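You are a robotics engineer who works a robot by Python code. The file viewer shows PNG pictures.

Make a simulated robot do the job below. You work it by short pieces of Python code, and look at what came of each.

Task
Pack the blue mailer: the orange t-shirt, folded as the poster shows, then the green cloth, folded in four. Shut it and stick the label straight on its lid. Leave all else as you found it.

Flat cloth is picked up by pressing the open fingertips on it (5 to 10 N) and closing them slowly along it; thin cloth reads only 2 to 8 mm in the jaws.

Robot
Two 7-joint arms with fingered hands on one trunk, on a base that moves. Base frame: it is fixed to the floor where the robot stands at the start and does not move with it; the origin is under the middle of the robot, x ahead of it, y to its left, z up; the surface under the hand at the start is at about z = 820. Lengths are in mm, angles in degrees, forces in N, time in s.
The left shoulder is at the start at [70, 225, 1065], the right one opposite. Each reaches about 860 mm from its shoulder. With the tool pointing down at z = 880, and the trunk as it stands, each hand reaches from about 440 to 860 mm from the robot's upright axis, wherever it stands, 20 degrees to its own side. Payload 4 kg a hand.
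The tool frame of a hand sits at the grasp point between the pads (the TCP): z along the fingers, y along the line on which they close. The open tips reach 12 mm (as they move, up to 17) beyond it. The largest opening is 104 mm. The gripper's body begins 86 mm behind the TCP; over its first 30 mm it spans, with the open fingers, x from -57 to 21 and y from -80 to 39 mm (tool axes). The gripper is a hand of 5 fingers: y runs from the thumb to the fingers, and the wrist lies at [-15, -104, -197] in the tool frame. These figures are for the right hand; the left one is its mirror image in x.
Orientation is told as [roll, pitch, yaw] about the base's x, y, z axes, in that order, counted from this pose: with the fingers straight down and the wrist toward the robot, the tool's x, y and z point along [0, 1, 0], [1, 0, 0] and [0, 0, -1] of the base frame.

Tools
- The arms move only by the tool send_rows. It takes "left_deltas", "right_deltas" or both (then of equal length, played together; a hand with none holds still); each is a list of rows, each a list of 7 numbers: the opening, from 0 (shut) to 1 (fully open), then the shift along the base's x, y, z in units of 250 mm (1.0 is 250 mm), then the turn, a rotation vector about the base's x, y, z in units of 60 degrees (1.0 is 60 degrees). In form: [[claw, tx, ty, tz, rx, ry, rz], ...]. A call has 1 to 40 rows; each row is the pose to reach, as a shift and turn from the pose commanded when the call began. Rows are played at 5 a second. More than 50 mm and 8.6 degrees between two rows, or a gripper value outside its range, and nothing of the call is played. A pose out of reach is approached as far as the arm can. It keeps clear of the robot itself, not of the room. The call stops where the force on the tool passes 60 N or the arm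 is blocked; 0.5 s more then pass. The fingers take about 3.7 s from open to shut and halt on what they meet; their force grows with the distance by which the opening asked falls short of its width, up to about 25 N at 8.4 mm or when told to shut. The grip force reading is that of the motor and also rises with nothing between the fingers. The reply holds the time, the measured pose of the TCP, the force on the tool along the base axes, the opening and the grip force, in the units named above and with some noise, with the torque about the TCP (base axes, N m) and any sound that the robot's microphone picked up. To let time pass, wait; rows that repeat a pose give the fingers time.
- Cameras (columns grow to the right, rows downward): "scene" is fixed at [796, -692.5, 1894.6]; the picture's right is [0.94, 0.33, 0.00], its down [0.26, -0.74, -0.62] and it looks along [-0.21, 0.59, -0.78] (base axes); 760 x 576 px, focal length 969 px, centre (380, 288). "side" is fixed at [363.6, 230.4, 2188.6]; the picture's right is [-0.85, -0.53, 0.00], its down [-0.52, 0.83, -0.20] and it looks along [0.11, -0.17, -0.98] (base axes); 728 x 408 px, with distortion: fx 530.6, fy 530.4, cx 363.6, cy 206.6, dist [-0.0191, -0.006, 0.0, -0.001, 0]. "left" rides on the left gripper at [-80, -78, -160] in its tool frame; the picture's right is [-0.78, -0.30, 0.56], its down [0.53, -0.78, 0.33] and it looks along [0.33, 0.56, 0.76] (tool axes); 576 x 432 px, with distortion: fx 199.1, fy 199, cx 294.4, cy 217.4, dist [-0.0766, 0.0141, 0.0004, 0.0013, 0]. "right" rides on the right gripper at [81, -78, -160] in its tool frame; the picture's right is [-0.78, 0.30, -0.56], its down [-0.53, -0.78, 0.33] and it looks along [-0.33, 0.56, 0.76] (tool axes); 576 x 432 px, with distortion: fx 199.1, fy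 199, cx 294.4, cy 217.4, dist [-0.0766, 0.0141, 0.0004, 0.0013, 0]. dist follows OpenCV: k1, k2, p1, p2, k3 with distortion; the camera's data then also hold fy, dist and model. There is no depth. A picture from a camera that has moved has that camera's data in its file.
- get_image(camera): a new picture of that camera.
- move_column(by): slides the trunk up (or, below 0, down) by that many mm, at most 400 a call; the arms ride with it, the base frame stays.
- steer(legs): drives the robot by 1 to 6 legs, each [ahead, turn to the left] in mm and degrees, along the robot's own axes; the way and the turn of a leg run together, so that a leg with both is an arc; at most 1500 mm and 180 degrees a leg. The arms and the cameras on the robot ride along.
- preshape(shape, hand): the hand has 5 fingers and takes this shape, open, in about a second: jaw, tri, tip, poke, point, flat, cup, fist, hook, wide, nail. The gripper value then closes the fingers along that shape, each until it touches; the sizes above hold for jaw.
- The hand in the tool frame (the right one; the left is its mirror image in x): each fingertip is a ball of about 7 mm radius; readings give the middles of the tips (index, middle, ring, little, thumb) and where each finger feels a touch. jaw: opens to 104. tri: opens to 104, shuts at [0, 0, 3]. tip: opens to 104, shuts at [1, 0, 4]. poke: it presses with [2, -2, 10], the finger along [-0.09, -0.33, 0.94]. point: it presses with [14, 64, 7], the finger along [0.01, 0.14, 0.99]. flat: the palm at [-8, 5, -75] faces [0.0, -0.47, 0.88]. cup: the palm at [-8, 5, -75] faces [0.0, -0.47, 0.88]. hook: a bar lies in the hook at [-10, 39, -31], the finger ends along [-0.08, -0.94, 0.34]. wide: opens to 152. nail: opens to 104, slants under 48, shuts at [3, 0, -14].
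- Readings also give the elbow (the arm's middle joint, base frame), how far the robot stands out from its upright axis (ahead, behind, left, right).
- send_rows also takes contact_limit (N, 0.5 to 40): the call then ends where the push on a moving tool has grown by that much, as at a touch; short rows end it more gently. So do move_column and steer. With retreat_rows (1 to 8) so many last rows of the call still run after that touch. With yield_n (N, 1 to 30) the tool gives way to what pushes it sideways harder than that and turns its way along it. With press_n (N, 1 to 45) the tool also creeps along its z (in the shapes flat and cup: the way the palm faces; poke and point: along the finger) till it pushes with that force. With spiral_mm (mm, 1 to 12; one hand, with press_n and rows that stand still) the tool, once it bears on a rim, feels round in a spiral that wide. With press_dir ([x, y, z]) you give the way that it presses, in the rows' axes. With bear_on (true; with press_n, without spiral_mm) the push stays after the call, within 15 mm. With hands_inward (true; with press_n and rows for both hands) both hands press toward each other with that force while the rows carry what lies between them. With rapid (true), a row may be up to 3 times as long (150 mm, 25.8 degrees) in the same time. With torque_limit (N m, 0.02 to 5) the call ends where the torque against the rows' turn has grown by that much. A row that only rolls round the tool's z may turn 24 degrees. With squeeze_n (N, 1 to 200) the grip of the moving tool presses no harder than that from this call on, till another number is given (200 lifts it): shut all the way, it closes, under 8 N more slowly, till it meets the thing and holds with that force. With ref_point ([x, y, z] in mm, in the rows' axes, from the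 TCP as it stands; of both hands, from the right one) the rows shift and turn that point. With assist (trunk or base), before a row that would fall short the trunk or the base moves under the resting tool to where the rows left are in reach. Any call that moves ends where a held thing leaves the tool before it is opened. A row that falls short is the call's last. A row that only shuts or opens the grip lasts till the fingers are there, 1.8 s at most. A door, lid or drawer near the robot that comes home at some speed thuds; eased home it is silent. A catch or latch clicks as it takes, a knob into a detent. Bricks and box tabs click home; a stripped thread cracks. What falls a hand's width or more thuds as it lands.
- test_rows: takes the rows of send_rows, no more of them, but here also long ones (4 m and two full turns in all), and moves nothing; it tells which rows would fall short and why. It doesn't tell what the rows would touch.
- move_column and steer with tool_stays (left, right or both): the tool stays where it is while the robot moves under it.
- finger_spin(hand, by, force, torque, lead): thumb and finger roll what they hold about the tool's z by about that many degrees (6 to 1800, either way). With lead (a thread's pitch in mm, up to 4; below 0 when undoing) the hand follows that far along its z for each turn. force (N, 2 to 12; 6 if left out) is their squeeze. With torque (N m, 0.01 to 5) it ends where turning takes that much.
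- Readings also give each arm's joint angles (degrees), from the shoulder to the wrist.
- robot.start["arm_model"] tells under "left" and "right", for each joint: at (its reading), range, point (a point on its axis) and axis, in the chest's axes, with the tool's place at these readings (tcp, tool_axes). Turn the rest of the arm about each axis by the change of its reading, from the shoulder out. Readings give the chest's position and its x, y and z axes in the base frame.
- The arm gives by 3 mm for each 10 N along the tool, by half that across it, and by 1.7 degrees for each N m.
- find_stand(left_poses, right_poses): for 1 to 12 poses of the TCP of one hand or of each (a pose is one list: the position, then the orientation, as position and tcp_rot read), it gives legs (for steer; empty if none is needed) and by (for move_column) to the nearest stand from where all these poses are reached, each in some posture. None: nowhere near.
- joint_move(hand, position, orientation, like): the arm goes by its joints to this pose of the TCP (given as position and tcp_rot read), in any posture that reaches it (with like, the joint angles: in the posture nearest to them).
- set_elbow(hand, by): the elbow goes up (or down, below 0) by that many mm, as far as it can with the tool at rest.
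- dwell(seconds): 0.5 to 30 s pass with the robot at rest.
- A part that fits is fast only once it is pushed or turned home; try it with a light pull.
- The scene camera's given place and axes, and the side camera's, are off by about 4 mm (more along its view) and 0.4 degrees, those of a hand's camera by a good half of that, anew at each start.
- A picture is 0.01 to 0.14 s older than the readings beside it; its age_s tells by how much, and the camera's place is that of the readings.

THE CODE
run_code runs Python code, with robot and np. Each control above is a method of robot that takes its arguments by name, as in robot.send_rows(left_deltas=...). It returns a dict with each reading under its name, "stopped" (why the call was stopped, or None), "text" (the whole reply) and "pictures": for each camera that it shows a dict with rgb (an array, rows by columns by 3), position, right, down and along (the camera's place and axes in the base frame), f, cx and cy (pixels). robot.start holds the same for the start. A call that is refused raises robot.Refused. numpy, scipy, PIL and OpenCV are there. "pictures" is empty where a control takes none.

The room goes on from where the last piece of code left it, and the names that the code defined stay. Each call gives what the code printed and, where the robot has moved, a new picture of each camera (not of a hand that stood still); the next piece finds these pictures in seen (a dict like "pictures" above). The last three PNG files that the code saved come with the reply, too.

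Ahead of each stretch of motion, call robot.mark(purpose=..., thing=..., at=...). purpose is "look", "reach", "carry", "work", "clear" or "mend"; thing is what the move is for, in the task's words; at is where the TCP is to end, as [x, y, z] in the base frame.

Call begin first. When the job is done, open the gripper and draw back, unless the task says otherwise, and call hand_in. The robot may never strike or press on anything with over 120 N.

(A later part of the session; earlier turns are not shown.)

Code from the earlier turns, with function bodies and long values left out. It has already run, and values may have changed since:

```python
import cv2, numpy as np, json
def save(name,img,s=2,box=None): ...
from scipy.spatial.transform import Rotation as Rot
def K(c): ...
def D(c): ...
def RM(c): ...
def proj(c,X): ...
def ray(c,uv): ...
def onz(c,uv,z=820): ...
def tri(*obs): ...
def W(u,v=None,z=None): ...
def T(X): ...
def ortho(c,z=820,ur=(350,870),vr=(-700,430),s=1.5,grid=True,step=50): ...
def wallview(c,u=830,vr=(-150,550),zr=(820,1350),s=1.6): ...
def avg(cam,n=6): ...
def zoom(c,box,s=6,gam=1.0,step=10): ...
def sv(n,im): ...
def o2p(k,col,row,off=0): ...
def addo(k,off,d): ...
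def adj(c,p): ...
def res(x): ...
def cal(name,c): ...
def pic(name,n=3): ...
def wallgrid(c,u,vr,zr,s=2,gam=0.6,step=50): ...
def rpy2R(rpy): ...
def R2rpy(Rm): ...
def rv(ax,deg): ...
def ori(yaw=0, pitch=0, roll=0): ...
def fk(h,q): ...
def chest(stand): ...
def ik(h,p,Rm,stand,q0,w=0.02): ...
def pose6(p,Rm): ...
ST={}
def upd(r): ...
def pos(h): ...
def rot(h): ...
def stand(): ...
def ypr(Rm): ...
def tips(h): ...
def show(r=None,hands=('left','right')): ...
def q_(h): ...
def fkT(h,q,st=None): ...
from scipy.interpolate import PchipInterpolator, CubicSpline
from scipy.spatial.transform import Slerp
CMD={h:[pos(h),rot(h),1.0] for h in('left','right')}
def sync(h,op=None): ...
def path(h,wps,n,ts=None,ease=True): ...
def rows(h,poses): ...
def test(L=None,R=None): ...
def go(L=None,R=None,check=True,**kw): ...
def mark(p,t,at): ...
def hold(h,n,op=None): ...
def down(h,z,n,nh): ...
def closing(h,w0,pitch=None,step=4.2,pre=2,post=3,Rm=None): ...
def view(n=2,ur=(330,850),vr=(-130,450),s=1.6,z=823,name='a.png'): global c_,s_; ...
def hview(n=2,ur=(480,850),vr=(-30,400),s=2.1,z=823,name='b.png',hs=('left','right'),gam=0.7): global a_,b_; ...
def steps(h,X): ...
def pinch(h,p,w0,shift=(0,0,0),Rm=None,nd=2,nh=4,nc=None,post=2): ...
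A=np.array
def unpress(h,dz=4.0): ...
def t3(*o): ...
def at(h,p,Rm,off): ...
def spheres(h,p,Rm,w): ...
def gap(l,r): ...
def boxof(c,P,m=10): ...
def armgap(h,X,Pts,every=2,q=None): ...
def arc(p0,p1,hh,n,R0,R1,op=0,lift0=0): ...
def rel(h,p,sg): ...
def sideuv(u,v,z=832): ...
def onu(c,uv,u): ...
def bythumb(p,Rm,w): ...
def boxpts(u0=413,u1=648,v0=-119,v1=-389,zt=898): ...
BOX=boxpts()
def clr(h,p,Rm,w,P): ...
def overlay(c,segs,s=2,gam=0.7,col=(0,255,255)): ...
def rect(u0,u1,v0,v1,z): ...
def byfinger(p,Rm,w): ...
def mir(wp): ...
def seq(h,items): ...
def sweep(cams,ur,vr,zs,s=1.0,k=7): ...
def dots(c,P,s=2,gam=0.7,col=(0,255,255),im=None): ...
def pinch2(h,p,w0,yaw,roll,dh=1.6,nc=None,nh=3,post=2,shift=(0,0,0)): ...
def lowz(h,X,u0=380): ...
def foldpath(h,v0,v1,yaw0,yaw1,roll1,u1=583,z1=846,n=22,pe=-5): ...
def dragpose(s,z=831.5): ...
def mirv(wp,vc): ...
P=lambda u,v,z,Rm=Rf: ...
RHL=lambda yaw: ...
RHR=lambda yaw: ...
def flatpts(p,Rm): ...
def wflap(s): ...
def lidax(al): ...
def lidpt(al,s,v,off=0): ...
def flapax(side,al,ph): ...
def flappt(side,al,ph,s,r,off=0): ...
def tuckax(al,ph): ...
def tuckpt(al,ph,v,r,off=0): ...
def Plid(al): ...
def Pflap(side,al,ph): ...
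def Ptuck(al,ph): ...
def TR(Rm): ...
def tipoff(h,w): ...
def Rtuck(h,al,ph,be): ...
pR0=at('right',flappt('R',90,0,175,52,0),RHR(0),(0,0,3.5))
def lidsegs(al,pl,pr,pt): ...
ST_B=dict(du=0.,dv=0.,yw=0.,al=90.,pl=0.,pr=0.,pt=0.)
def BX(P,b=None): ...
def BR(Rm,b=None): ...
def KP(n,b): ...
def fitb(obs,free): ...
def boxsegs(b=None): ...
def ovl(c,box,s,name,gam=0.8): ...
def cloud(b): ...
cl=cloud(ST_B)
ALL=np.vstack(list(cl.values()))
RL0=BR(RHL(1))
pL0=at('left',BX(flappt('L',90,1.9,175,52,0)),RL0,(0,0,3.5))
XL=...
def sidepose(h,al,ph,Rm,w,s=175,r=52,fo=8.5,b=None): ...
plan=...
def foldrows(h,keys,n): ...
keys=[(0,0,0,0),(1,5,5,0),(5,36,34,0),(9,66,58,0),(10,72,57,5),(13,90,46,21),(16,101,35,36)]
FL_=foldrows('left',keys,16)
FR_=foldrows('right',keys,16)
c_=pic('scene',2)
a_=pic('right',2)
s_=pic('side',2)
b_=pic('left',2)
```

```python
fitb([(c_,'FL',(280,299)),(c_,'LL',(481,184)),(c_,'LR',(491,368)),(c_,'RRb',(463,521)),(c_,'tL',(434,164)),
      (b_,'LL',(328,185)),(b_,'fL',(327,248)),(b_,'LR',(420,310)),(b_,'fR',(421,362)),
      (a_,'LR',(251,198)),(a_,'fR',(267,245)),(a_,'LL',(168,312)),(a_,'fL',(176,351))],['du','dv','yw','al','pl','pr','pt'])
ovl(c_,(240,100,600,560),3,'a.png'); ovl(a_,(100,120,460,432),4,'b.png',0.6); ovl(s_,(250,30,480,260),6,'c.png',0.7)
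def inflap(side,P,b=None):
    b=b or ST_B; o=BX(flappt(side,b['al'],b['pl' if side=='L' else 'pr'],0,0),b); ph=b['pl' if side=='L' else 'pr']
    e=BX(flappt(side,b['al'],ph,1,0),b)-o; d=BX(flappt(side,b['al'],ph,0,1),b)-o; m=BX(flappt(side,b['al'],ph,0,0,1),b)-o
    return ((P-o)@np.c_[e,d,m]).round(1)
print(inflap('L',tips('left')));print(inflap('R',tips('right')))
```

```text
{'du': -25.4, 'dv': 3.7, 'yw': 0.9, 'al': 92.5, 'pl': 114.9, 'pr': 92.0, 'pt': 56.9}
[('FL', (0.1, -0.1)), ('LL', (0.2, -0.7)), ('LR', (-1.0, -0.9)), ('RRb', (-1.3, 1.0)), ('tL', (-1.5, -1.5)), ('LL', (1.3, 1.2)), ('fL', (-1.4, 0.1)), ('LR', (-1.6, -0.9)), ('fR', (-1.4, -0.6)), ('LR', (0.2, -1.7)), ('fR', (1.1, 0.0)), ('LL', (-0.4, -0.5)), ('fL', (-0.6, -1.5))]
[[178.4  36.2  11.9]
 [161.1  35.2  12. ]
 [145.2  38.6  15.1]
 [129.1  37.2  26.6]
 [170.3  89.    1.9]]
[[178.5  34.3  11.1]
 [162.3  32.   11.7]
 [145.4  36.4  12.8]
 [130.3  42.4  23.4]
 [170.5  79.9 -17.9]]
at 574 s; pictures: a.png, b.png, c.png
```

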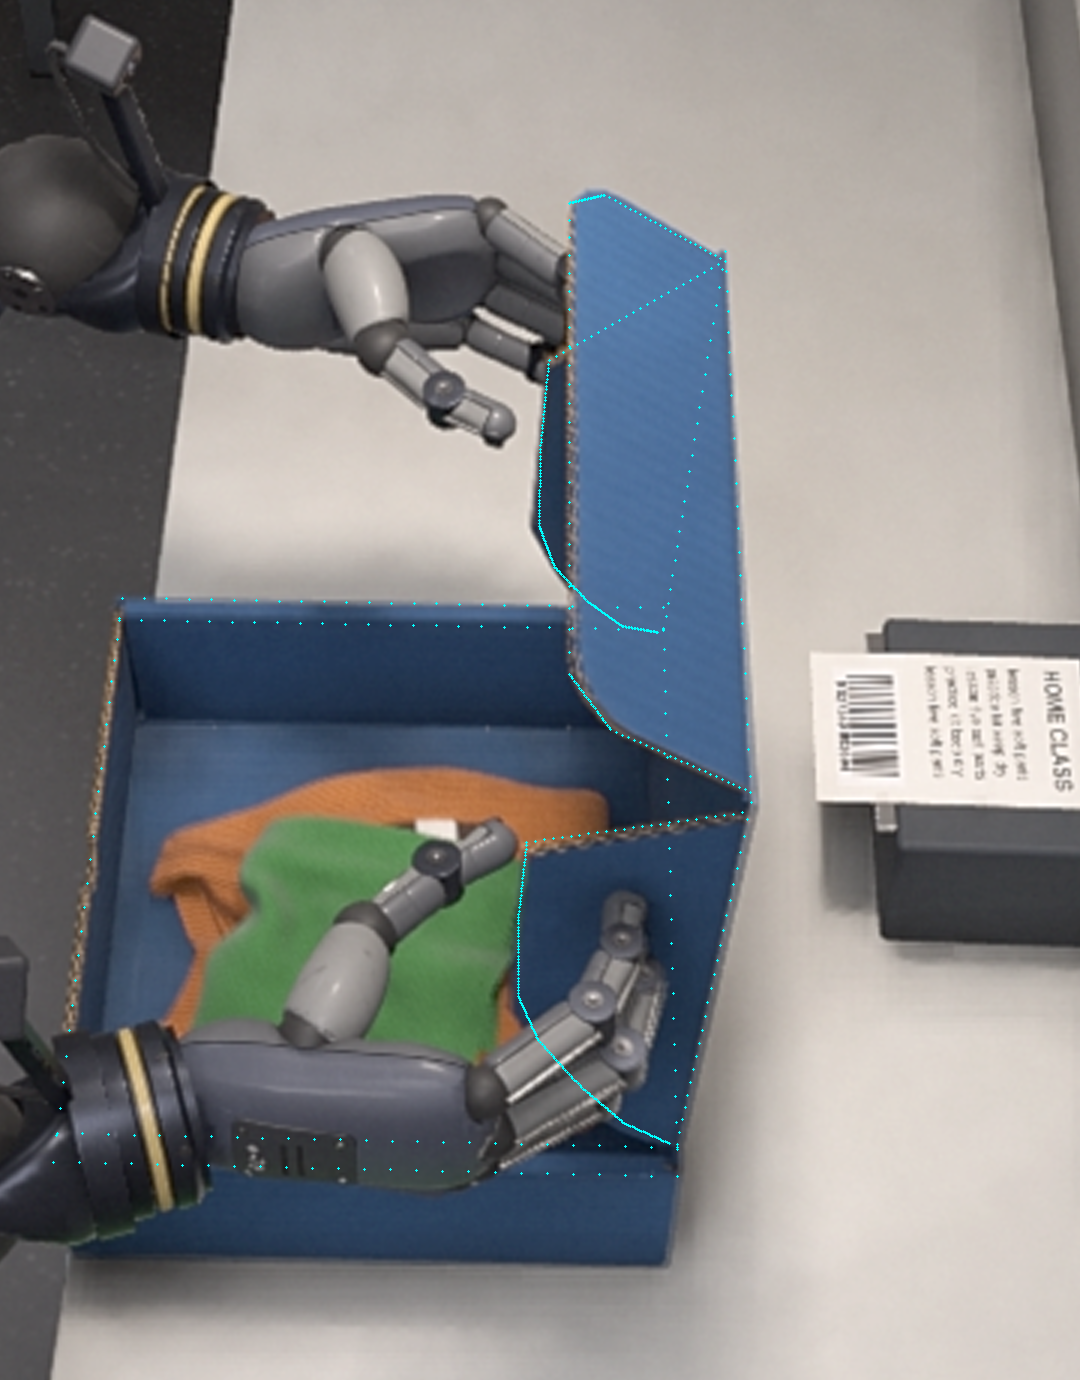

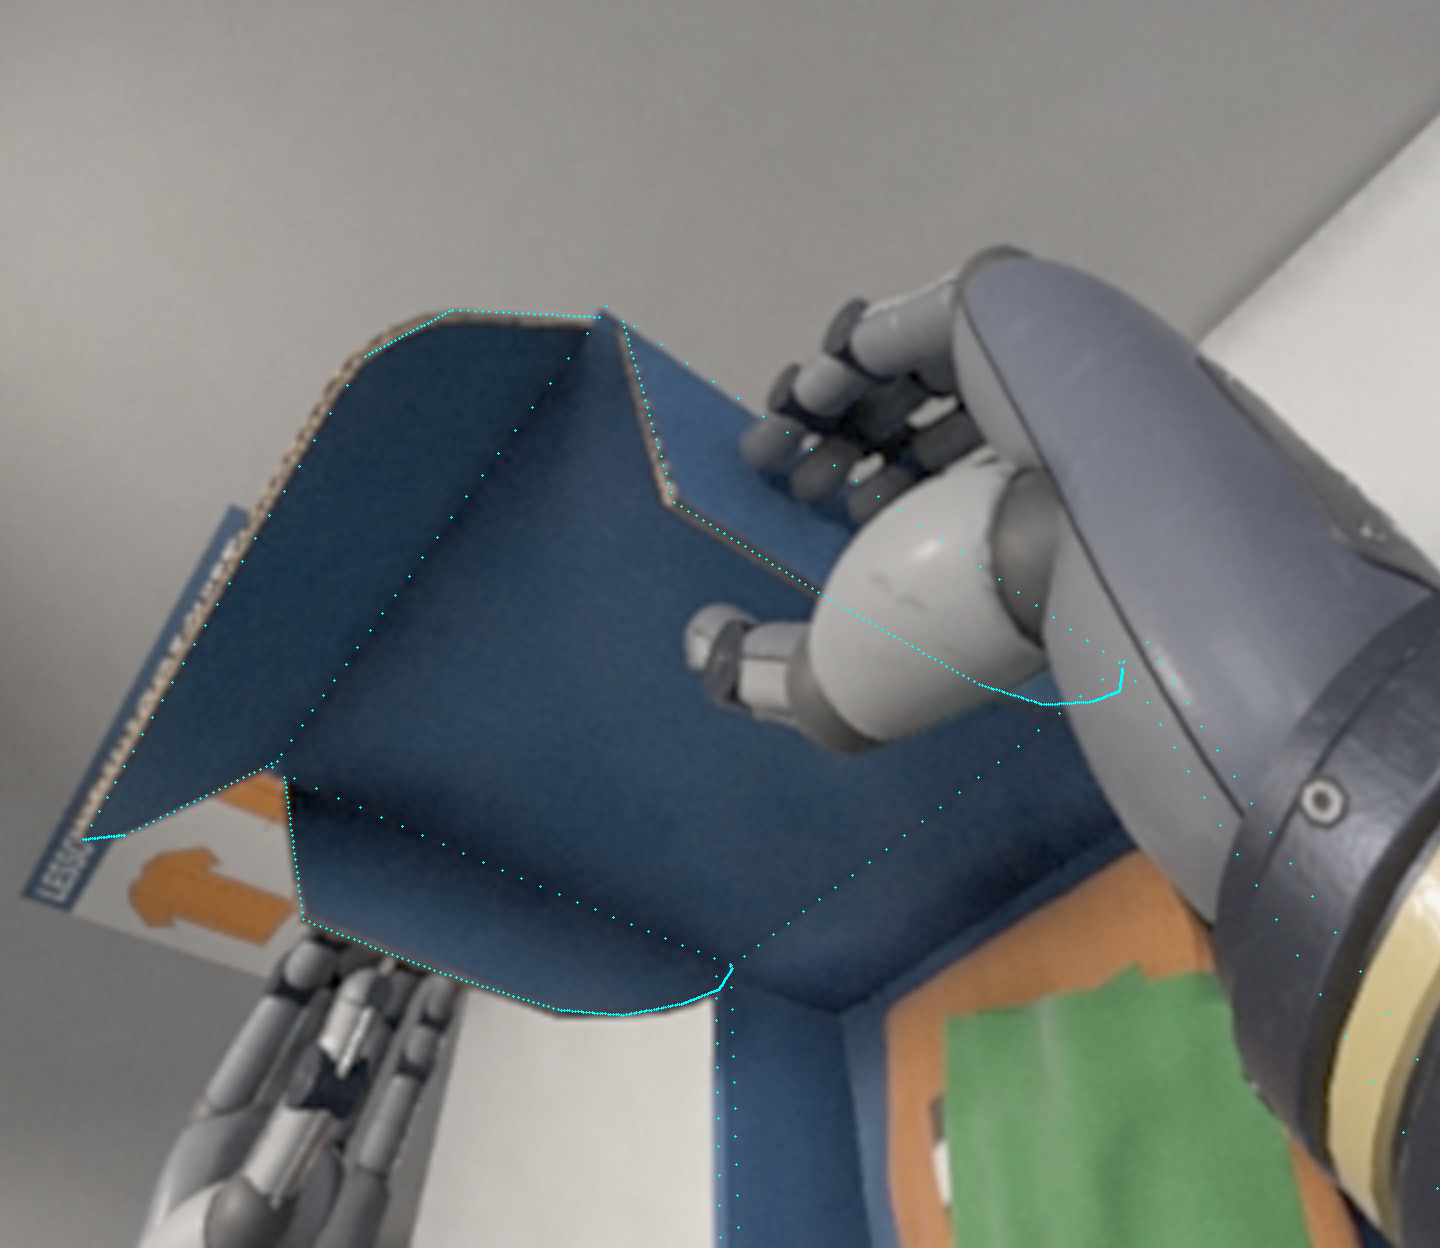

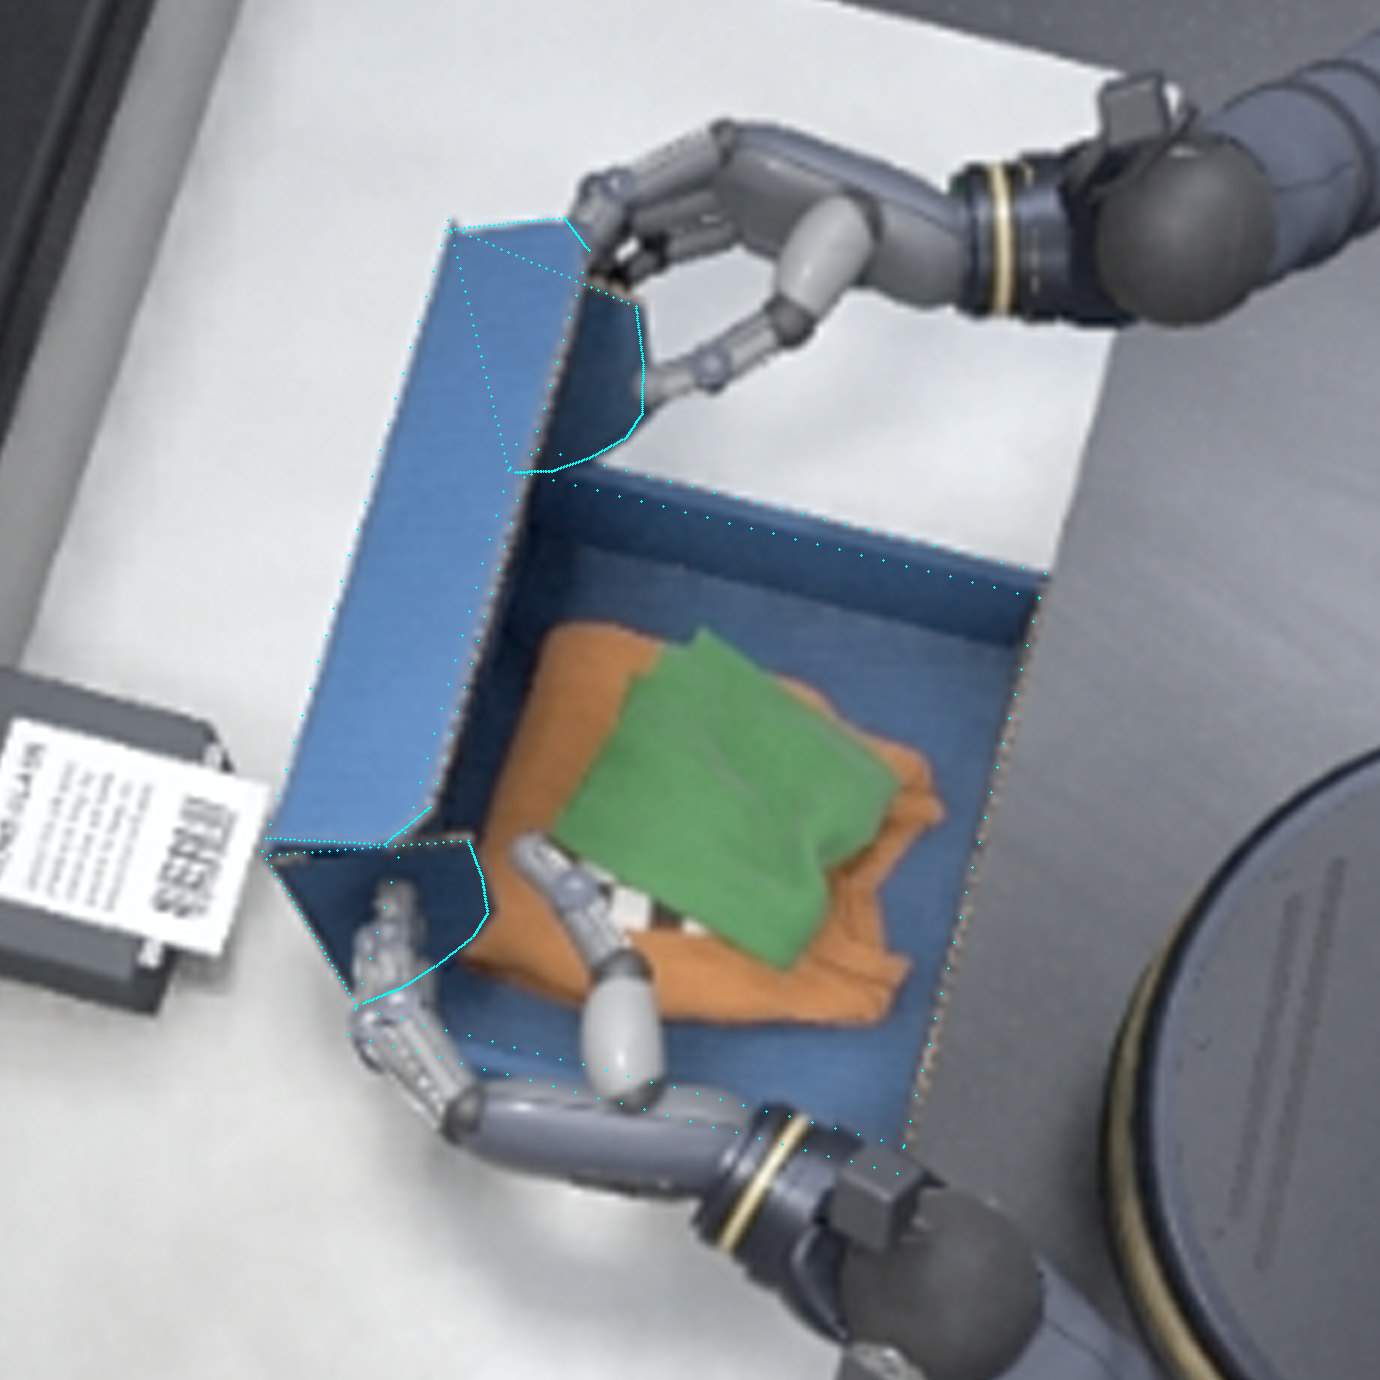

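```python
def flapframe(side,b):
    ph=b['pl' if side=='L' else 'pr']; o=BX(flappt(side,b['al'],ph,0,0),b)
    return o,np.c_[BX(flappt(side,b['al'],ph,1,0),b)-o,BX(flappt(side,b['al'],ph,0,1),b)-o,BX(flappt(side,b['al'],ph,0,0,1),b)-o]
def lowerrows(h,bs,ks,Rend,verbose=True):
    side='L' if h=='left' else 'R'
    off=TR(rot(h)).T@(tips(h)[0]-pos(h)); w=ST[h+'_gripper_width']
    o,M=flapframe(side,ST_B); c=M.T@(tips(h)[0]-o); bias=CMD[h][0]-pos(h)
    R0_=CMD[h][1]; Rprev=M.T@TR(R0_); out=[]; hand=np.linalg.det(M); q=q_(h)
    for i,(b,k) in enumerate(zip(bs,ks)):
        Rm=Slerp([0,1],Rot.from_matrix([R0_,Rend]))(k).as_matrix(); o,M=flapframe(side,b)
        Rrel=M.T@TR(Rm); om=Rot.from_matrix(Rrel@Rprev.T).as_rotvec(); Rprev=Rrel
        c=c+7*np.cross(om,[0,0,1])
        p=o+M@c-TR(Rm)@off+bias; out.append((p,Rm,CMD[h][2]))
        if verbose and (i%2==1 or i==len(bs)-1):
            cl=cloud(b); S,rr=spheres(h,p,Rm,w); d=np.linalg.norm(S[:,None]-cl[side][None],axis=2).min(1)-rr
            q,e,pts=ik(h,p,Rm,stand(),q)
            print(h,round(b['al']),p.round(),c.round(),'tips',d[[0,5,10,15]].round(),'th',d[24:28].min().round(),'rest',np.delete(d,[0,5,10,15,24,25,26,27]).min().round(),'lid',clr(h,p,Rm,w,cl['lid']),'tuck',clr(h,p,Rm,w,cl['T']),'box',clr(h,p,Rm,w,cl['box']),'low',round((S[:,2]-rr).min()),q.round(),round(e,1))
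    return out
n=20; s=np.arange(1,n+1)/n; s=0.6*s+0.4*s*s*(3-2*s)
als=ST_B['al']+(22-ST_B['al'])*s
bs=[dict(ST_B,al=a,pl=np.interp(a,[22,75,92.5],[106,107,114.9]),pr=np.interp(a,[22,75,92.5],[106,105,92]),du=ST_B['du']+np.interp(a,[22,55],[18,0])) for a in als]
ks=np.interp(als,[22,40,92.5],[1,0.8,0])
LO_L=lowerrows('left',bs,ks,BR(ori(-70,63,0))); LO_R=lowerrows('right',bs,ks,BR(ori(70,63,0)))
print(steps('left',LO_L),steps('right',LO_R)); test(LO_L,LO_R)
```

```text
left 87 [ 551. -143. 1068.] [179.  36.  12.] tips [ 3.  4.  8. 21.] th 13.0 rest 23.0 lid (30, 5) tuck (55, 0) box (121, 23) low 995 [ 12.  40.  -7. 121.  36. -27.  95.] 0.0
left 81 [ 532. -139. 1058.] [180.  36.  12.] tips [ 3.  6. 11. 25.] th 12.0 rest 23.0 lid (30, 5) tuck (55, 0) box (117, 23) low 976 [  8.  49. -10. 120.  38. -13.  91.] 0.0
left 74 [ 512. -134. 1045.] [180.  36.  12.] tips [ 3.  7. 14. 29.] th 13.0 rest 22.0 lid (29, 5) tuck (52, 1) box (114, 27) low 955 [  5.  57. -14. 117.  35.   3.  89.] 0.0
left 66 [ 493. -130. 1029.] [181.  35.  12.] tips [ 4.  8. 16. 32.] th 15.0 rest 20.0 lid (28, 5) tuck (48, 1) box (96, 26) low 934 [  4.  63. -18. 114.  29.  17.  88.] 0.0
left 57 [ 476. -125. 1010.] [181.  34.  12.] tips [ 4.  9. 17. 33.] th 19.0 rest 18.0 lid (26, 1) tuck (44, 1) box (76, 26) low 915 [  4.  66. -21. 109.  21.  29.  85.] 0.0
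left 49 [ 466. -121.  989.] [182.  33.  12.] tips [ 4.  9. 18. 33.] th 24.0 rest 16.0 lid (22, 1) tuck (41, 1) box (53, 25) low 900 [  7.  66. -25. 104.  13.  40.  82.] 0.0
left 41 [ 461. -117.  968.] [182.  32.  12.] tips [ 4.  9. 17. 31.] th 30.0 rest 13.0 lid (18, 1) tuck (38, 1) box (34, 25) low 890 [ 11.  65. -28.  98.   5.  49.  79.] 0.0
left 33 [ 457. -114.  948.] [182.  32.  12.] tips [ 4.  8. 16. 30.] th 34.0 rest 11.0 lid (15, 1) tuck (36, 1) box (18, 24) low 879 [ 14.  63. -30.  94.  -1.  55.  76.] 0.0
left 27 [ 457. -112.  930.] [182.  31.  12.] tips [ 4.  8. 15. 28.] th 38.0 rest 10.0 lid (13, 1) tuck (35, 2) box (5, 24) low 870 [ 16.  62. -32.  90.  -6.  59.  73.] 0.0
left 22 [ 458. -110.  915.] [182.  30.  12.] tips [ 4.  8. 14. 26.] th 40.0 rest 8.0 lid (12, 1) tuck (34, 2) box (7, 24) low 864 [ 18.  60. -33.  87. -10.  63.  70.] 0.0
right 87 [ 556. -364. 1068.] [179.  34.  11.] tips [-0.  1.  5. 16.] th 14.0 rest 21.0 lid (28, 5) tuck (54, 0) box (123, 15) low 996 [ 28.  23. -39. 123. -15. -47. 129.] 0.0
right 81 [ 538. -364. 1059.] [180.  32.  11.] tips [-0.  2.  8. 21.] th 10.0 rest 20.0 lid (27, 5) tuck (53, 0) box (120, 15) low 977 [ 26.  27. -41. 124. -19. -40. 127.] 0.0
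right 74 [ 519. -365. 1047.] [180.  31.  11.] tips [ 0.  4. 11. 26.] th 9.0 rest 19.0 lid (25, 5) tuck (49, 1) box (115, 27) low 957 [ 23.  32. -41. 124. -25. -30. 125.] 0.0
right 66 [ 500. -370. 1031.] [181.  31.  11.] tips [ 0.  5. 13. 29.] th 11.0 rest 17.0 lid (24, 5) tuck (45, 1) box (97, 26) low 936 [ 19.  35. -39. 123. -31. -19. 123.] 0.0
right 57 [ 483. -375. 1012.] [182.  30.  11.] tips [ 0.  6. 14. 30.] th 15.0 rest 15.0 lid (21, 1) tuck (41, 1) box (77, 26) low 918 [ 15.  37. -36. 122. -37.  -6. 119.] 0.0
right 49 [ 472. -379.  992.] [182.  29.  11.] tips [ 0.  6. 14. 30.] th 20.0 rest 13.0 lid (18, 1) tuck (37, 1) box (55, 25) low 904 [ 12.  37. -32. 118. -41.   7. 113.] 0.0
right 41 [ 467. -384.  971.] [182.  28.  11.] tips [ 0.  6. 14. 28.] th 27.0 rest 10.0 lid (14, 1) tuck (34, 1) box (36, 25) low 893 [ 12.  37. -29. 115. -43.  18. 106.] 0.0
right 33 [ 463. -386.  951.] [182.  27.  11.] tips [ 0.  5. 13. 26.] th 31.0 rest 8.0 lid (11, 1) tuck (33, 1) box (20, 24) low 883 [ 11.  36. -28. 112. -45.  25. 100.] 0.0
right 27 [ 462. -389.  933.] [182.  26.  11.] tips [ 0.  5. 11. 24.] th 35.0 rest 6.0 lid (9, 1) tuck (32, 2) box (6, 24) low 874 [ 12.  36. -28. 109. -46.  31.  95.] 0.0
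right 22 [ 463. -390.  919.] [182.  26.  11.] tips [ 1.  4. 10. 23.] th 38.0 rest 5.0 lid (7, 1) tuck (31, 2) box (5, 24) low 868 [ 13.  36. -28. 107. -47.  35.  91.] 0.0
(np.float64(13.0), np.float64(6.3)) (np.float64(12.9), np.float64(6.3))
test: every row is in reach
at 574 s; pictures: scene, side
```

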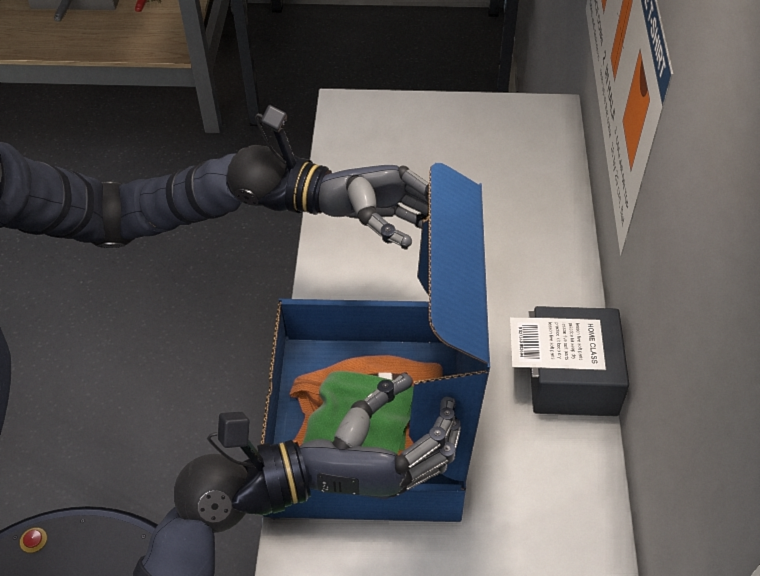

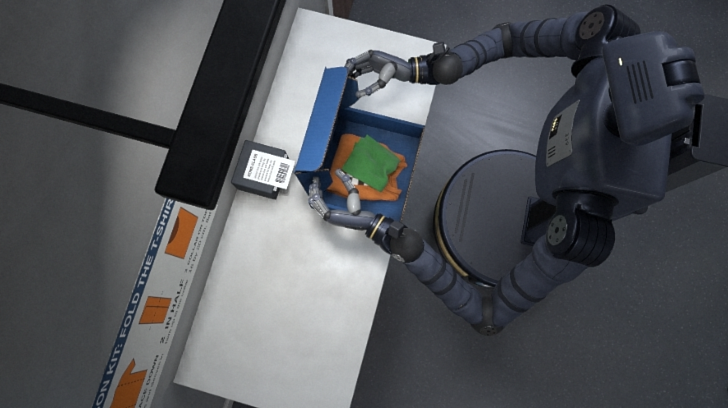

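```python
mark('work','mailer lid',LO_L[-1][0])
r=go(L=LO_L[:12],R=LO_R[:12],check=False)
ST_B.update(bs[11]); print(ST_B)
c_=pic('scene',2);a_=pic('right',2);s_=pic('side',2);b_=pic('left',2)
ovl(c_,(180,100,600,560),3,'a.png'); ovl(a_,(100,120,460,432),4,'b.png',0.6); ovl(b_,(140,120,500,432),4,'c.png',0.6)
```

```text
t 577.1 stopped: None
  > left joints allow a turn about the tool's z of: [360.0, -230.0]
  > right joints allow a turn about the tool's z of: [160.0, -280.0]
stand [ -20.9 -374.2    2.9 1146.7]
left [ 465.8 -121.4  988.3] ypr [ -3.2  56.  -61.6] F [ 0.6  0.1 -0.1] w 37.0 g 0.0 elbow [  63.  158. 1018.] q [ 10.  68. -30. 104.  18.  40.  78.]
right [ 472.  -380.2  991.1] ypr [ 5.9 55.9 60.8] F [-4.1  0.2 -0.9] w 36.1 g 0.0 elbow [ 142. -779.  885.] q [ 12.  36. -32. 119. -42.   7. 113.]
{'du': np.float64(-22.043490909090906), 'dv': 3.7, 'yw': 0.9, 'al': np.float64(48.8464), 'pl': np.float64(106.5065358490566), 'pr': np.float64(105.4934641509434), 'pt': 56.9}
at 577 s; pictures: scene, right, left, side, a.png, b.png, c.png
```

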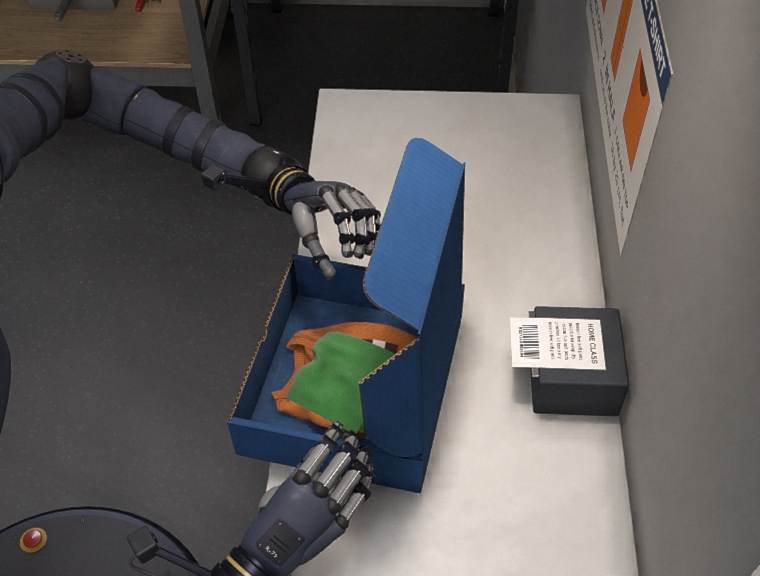

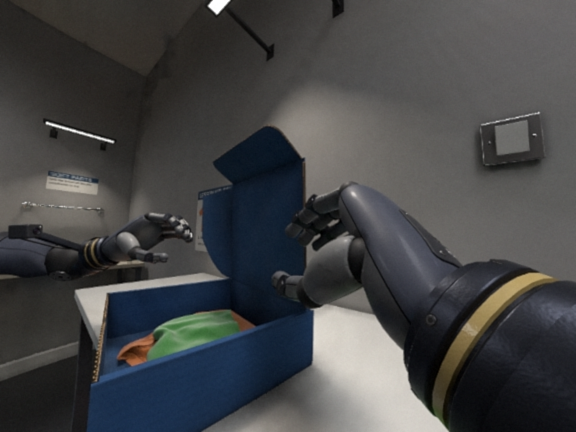

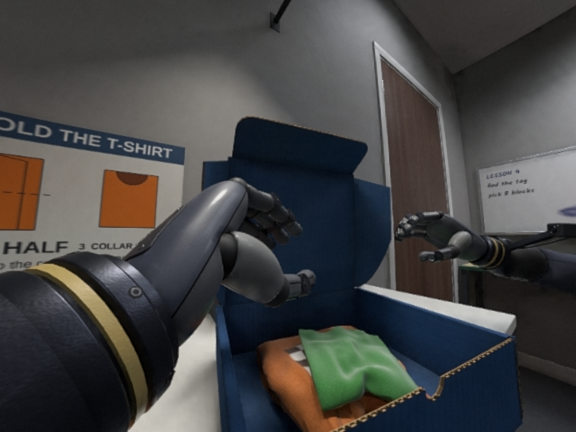

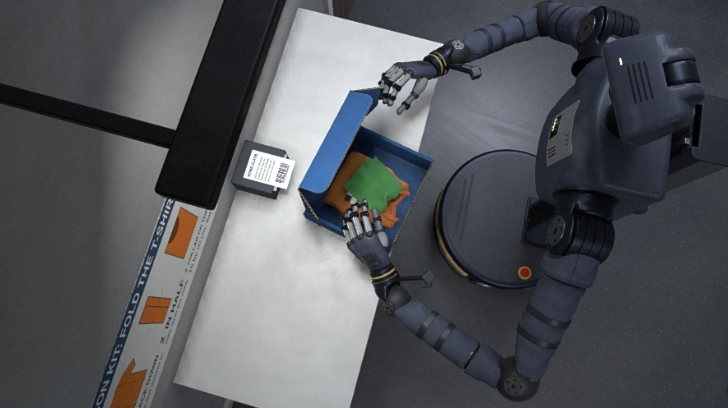

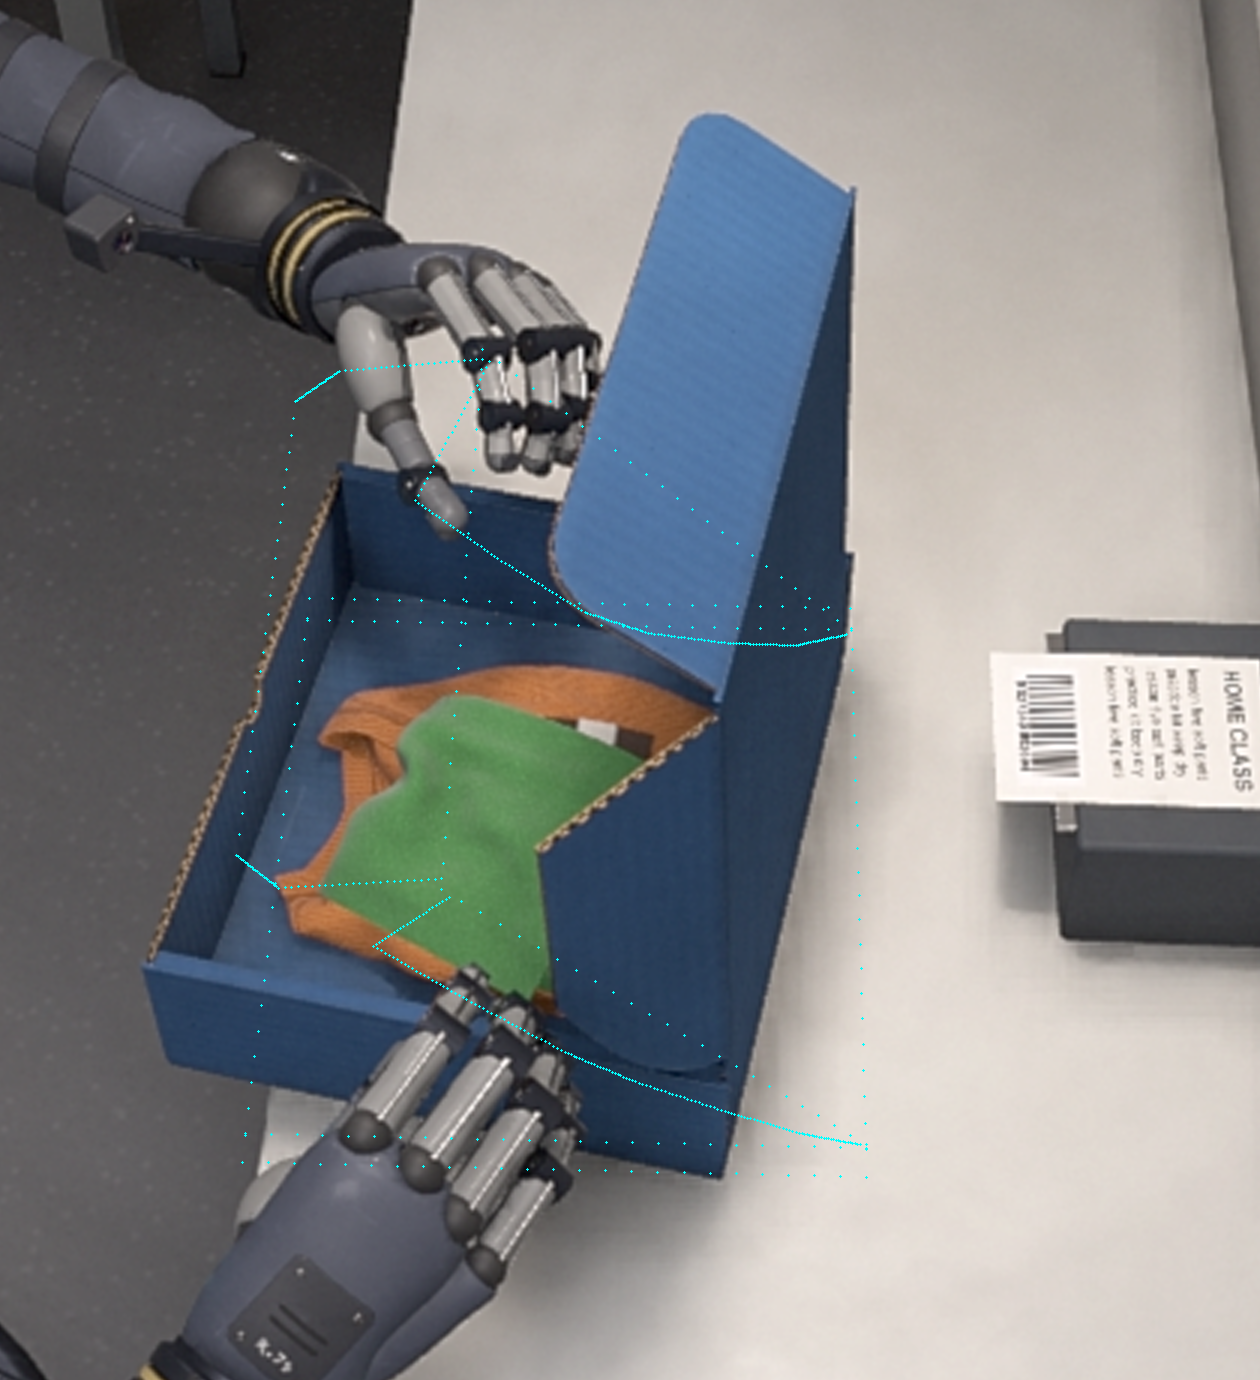

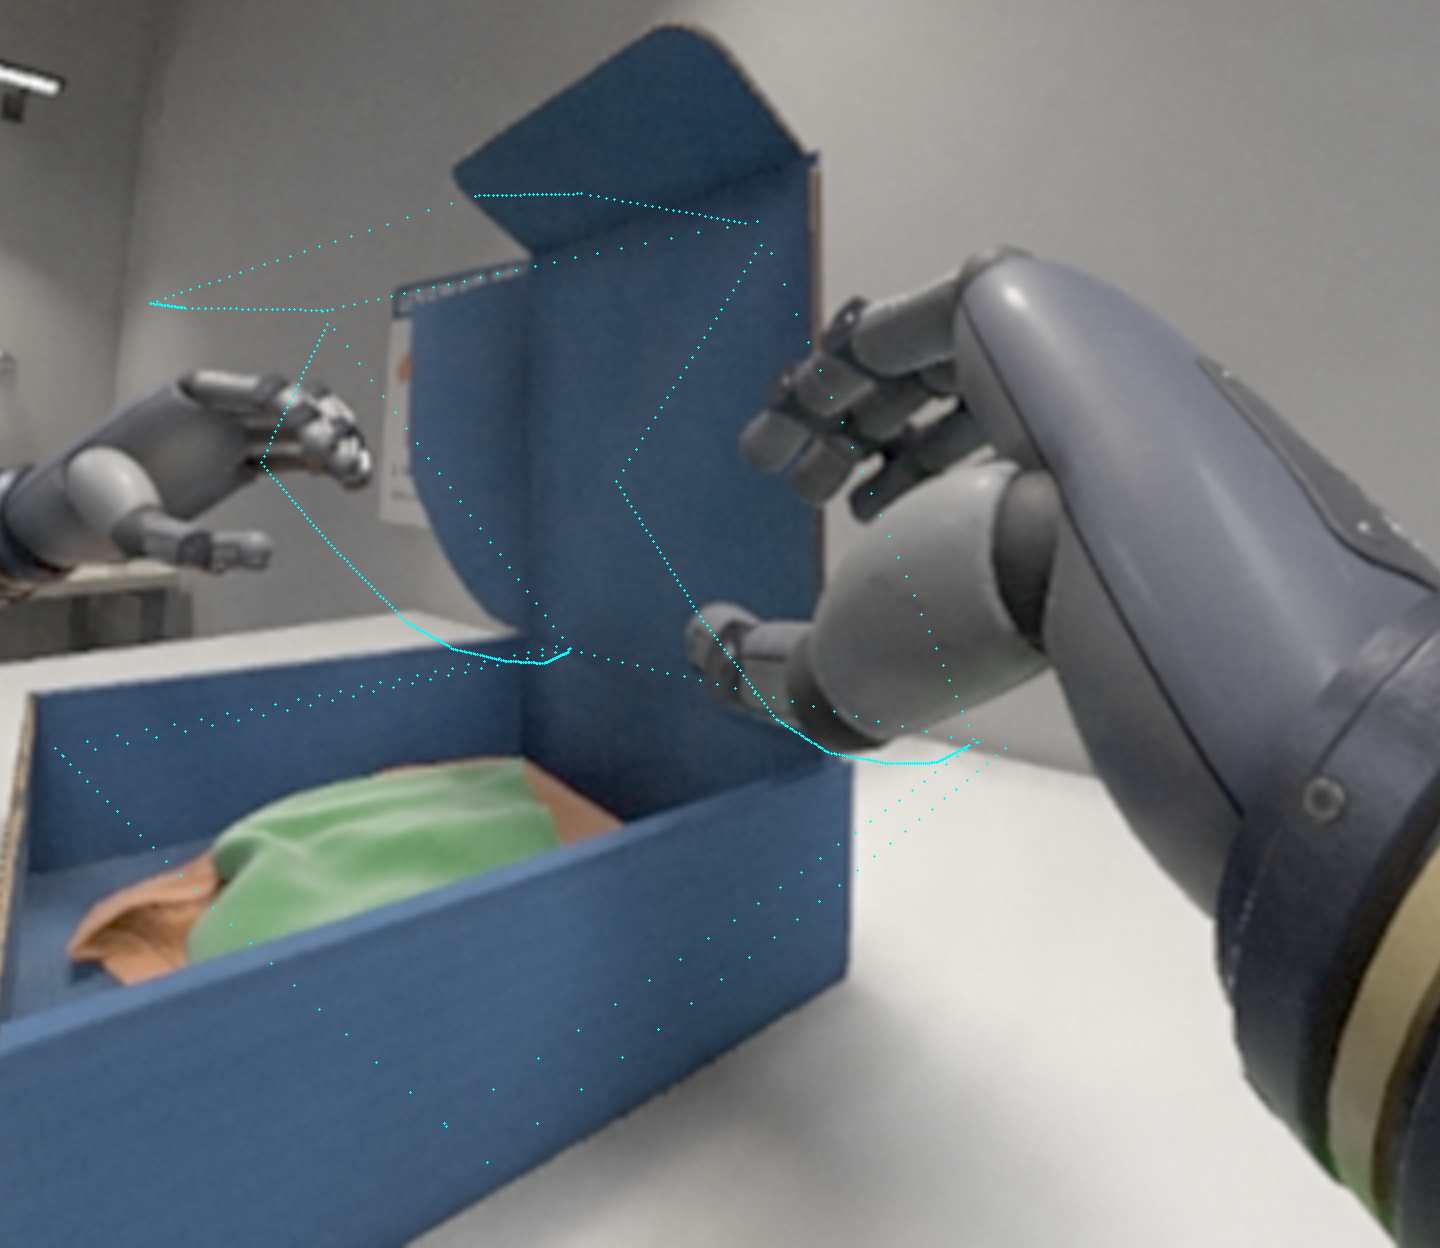

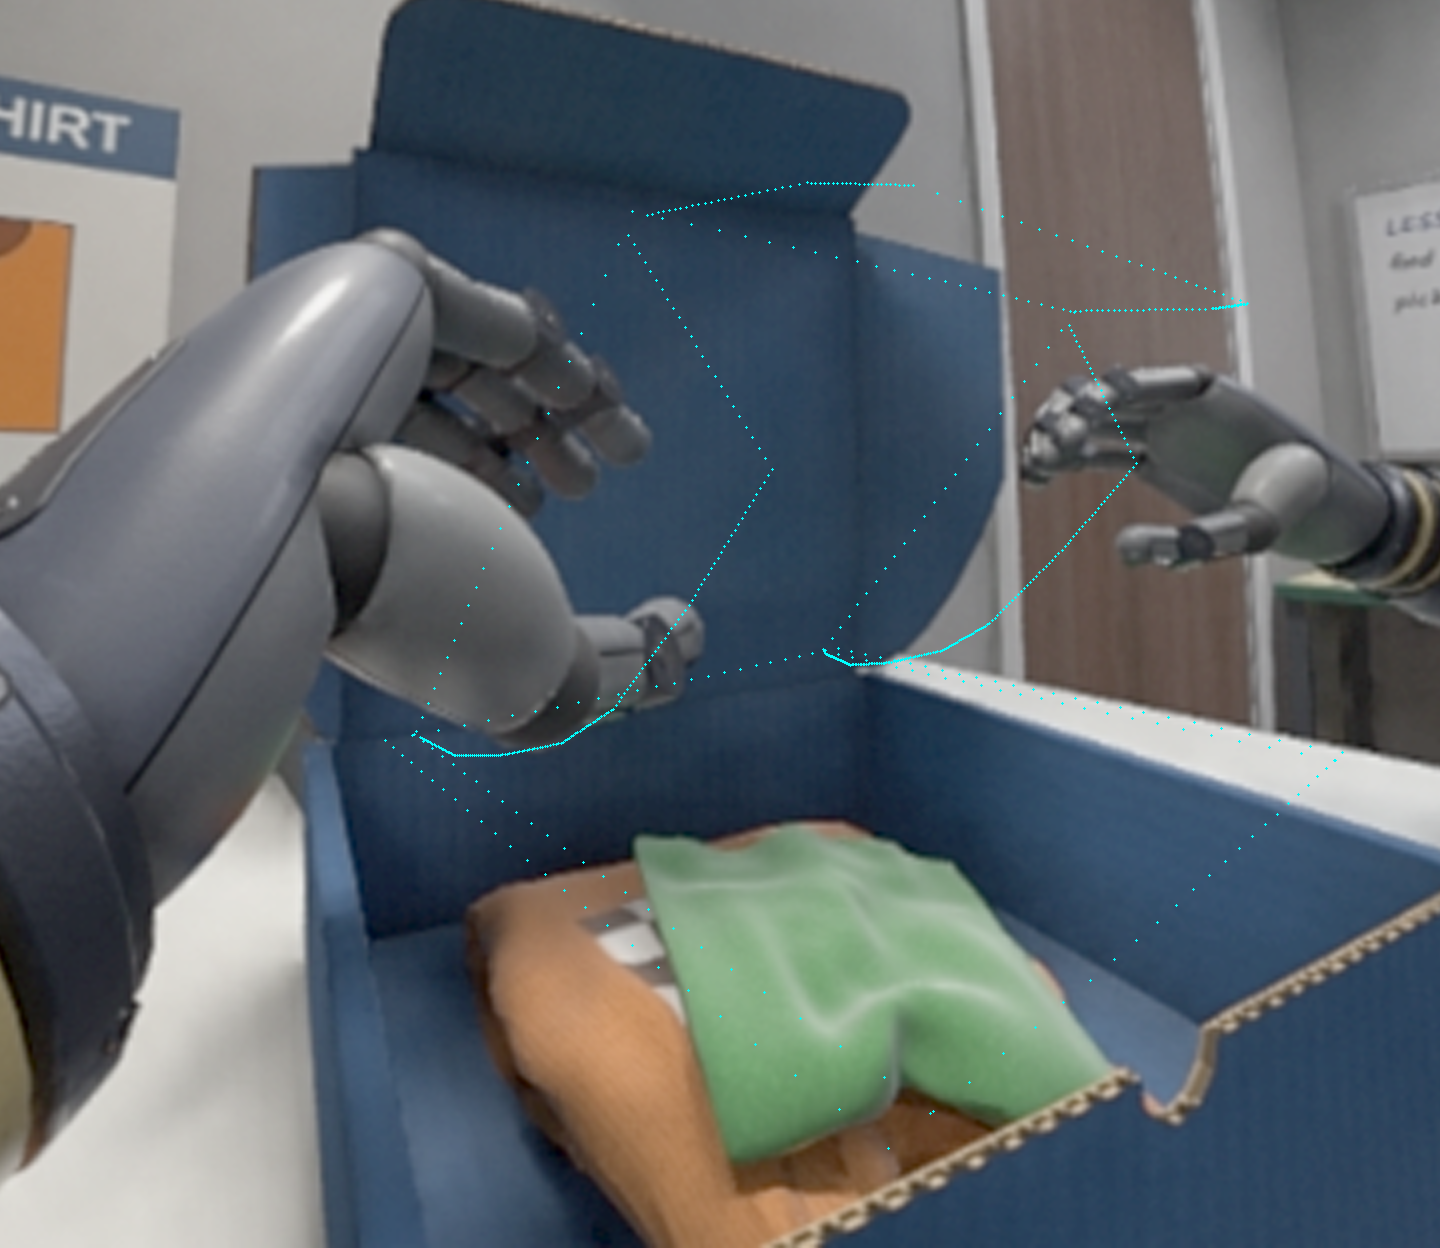

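```python
ST_B.update(du=-40,dv=40,yw=-14,al=85,pl=60,pr=60)
fitb([(c_,'FL',(294,255)),(c_,'FR',(229,421)),(c_,'FRb',(236,454)),(c_,'RRb',(421,492)),(c_,'RL',(464,285)),(c_,'LL',(464,163)),(c_,'LR',(420,333)),(c_,'fR',(360,384)),(c_,'tL',(410,141)),
      (a_,'LR',(304,158)),(a_,'LL',(233,184)),(a_,'fL',(203,196)),(a_,'FL',(108,294)),(a_,'RR',(313,311)),(a_,'RRb',(312,363)),
      (b_,'LL',(229,157)),(b_,'LR',(353,173)),(b_,'fL',(203,162)),(b_,'fR',(390,188))],['du','dv','yw','al','pl','pr','pt'])
ovl(c_,(180,100,600,560),3,'a.png'); ovl(s_,(250,30,480,260),6,'b.png',0.7); ovl(b_,(140,100,540,432),4,'c.png',0.6)
for k in('FL','FR','RL','RR'): print(k,KP(k,ST_B).round())
```

```text
{'du': -45.6, 'dv': 61.0, 'yw': -10.8, 'al': 87.2, 'pl': 61.2, 'pr': 45.5, 'pt': 62.9}
[('FL', (-0.6, -1.6)), ('FR', (-0.9, 0.6)), ('FRb', (0.4, -0.1)), ('RRb', (-0.5, 0.9)), ('RL', (0.3, -1.4)), ('LL', (0.2, -1.1)), ('LR', (-1.0, -0.2)), ('fR', (0.4, -0.4)), ('tL', (-0.6, -0.4)), ('LR', (0.6, 0.3)), ('LL', (0.1, 1.0)), ('fL', (0.3, 1.5)), ('FL', (-0.4, 0.4)), ('RR', (1.1, 0.6)), ('RRb', (1.2, 1.7)), ('LL', (-1.0, 1.0)), ('LR', (-0.5, 2.4)), ('fL', (0.3, 2.2)), ('fR', (-0.8, 1.0))]
FL [395. -38. 898.]
FR [ 344. -304.  898.]
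RL [626. -82. 898.]
RR [ 575. -348.  898.]
at 577 s; pictures: a.png, b.png, c.png
```

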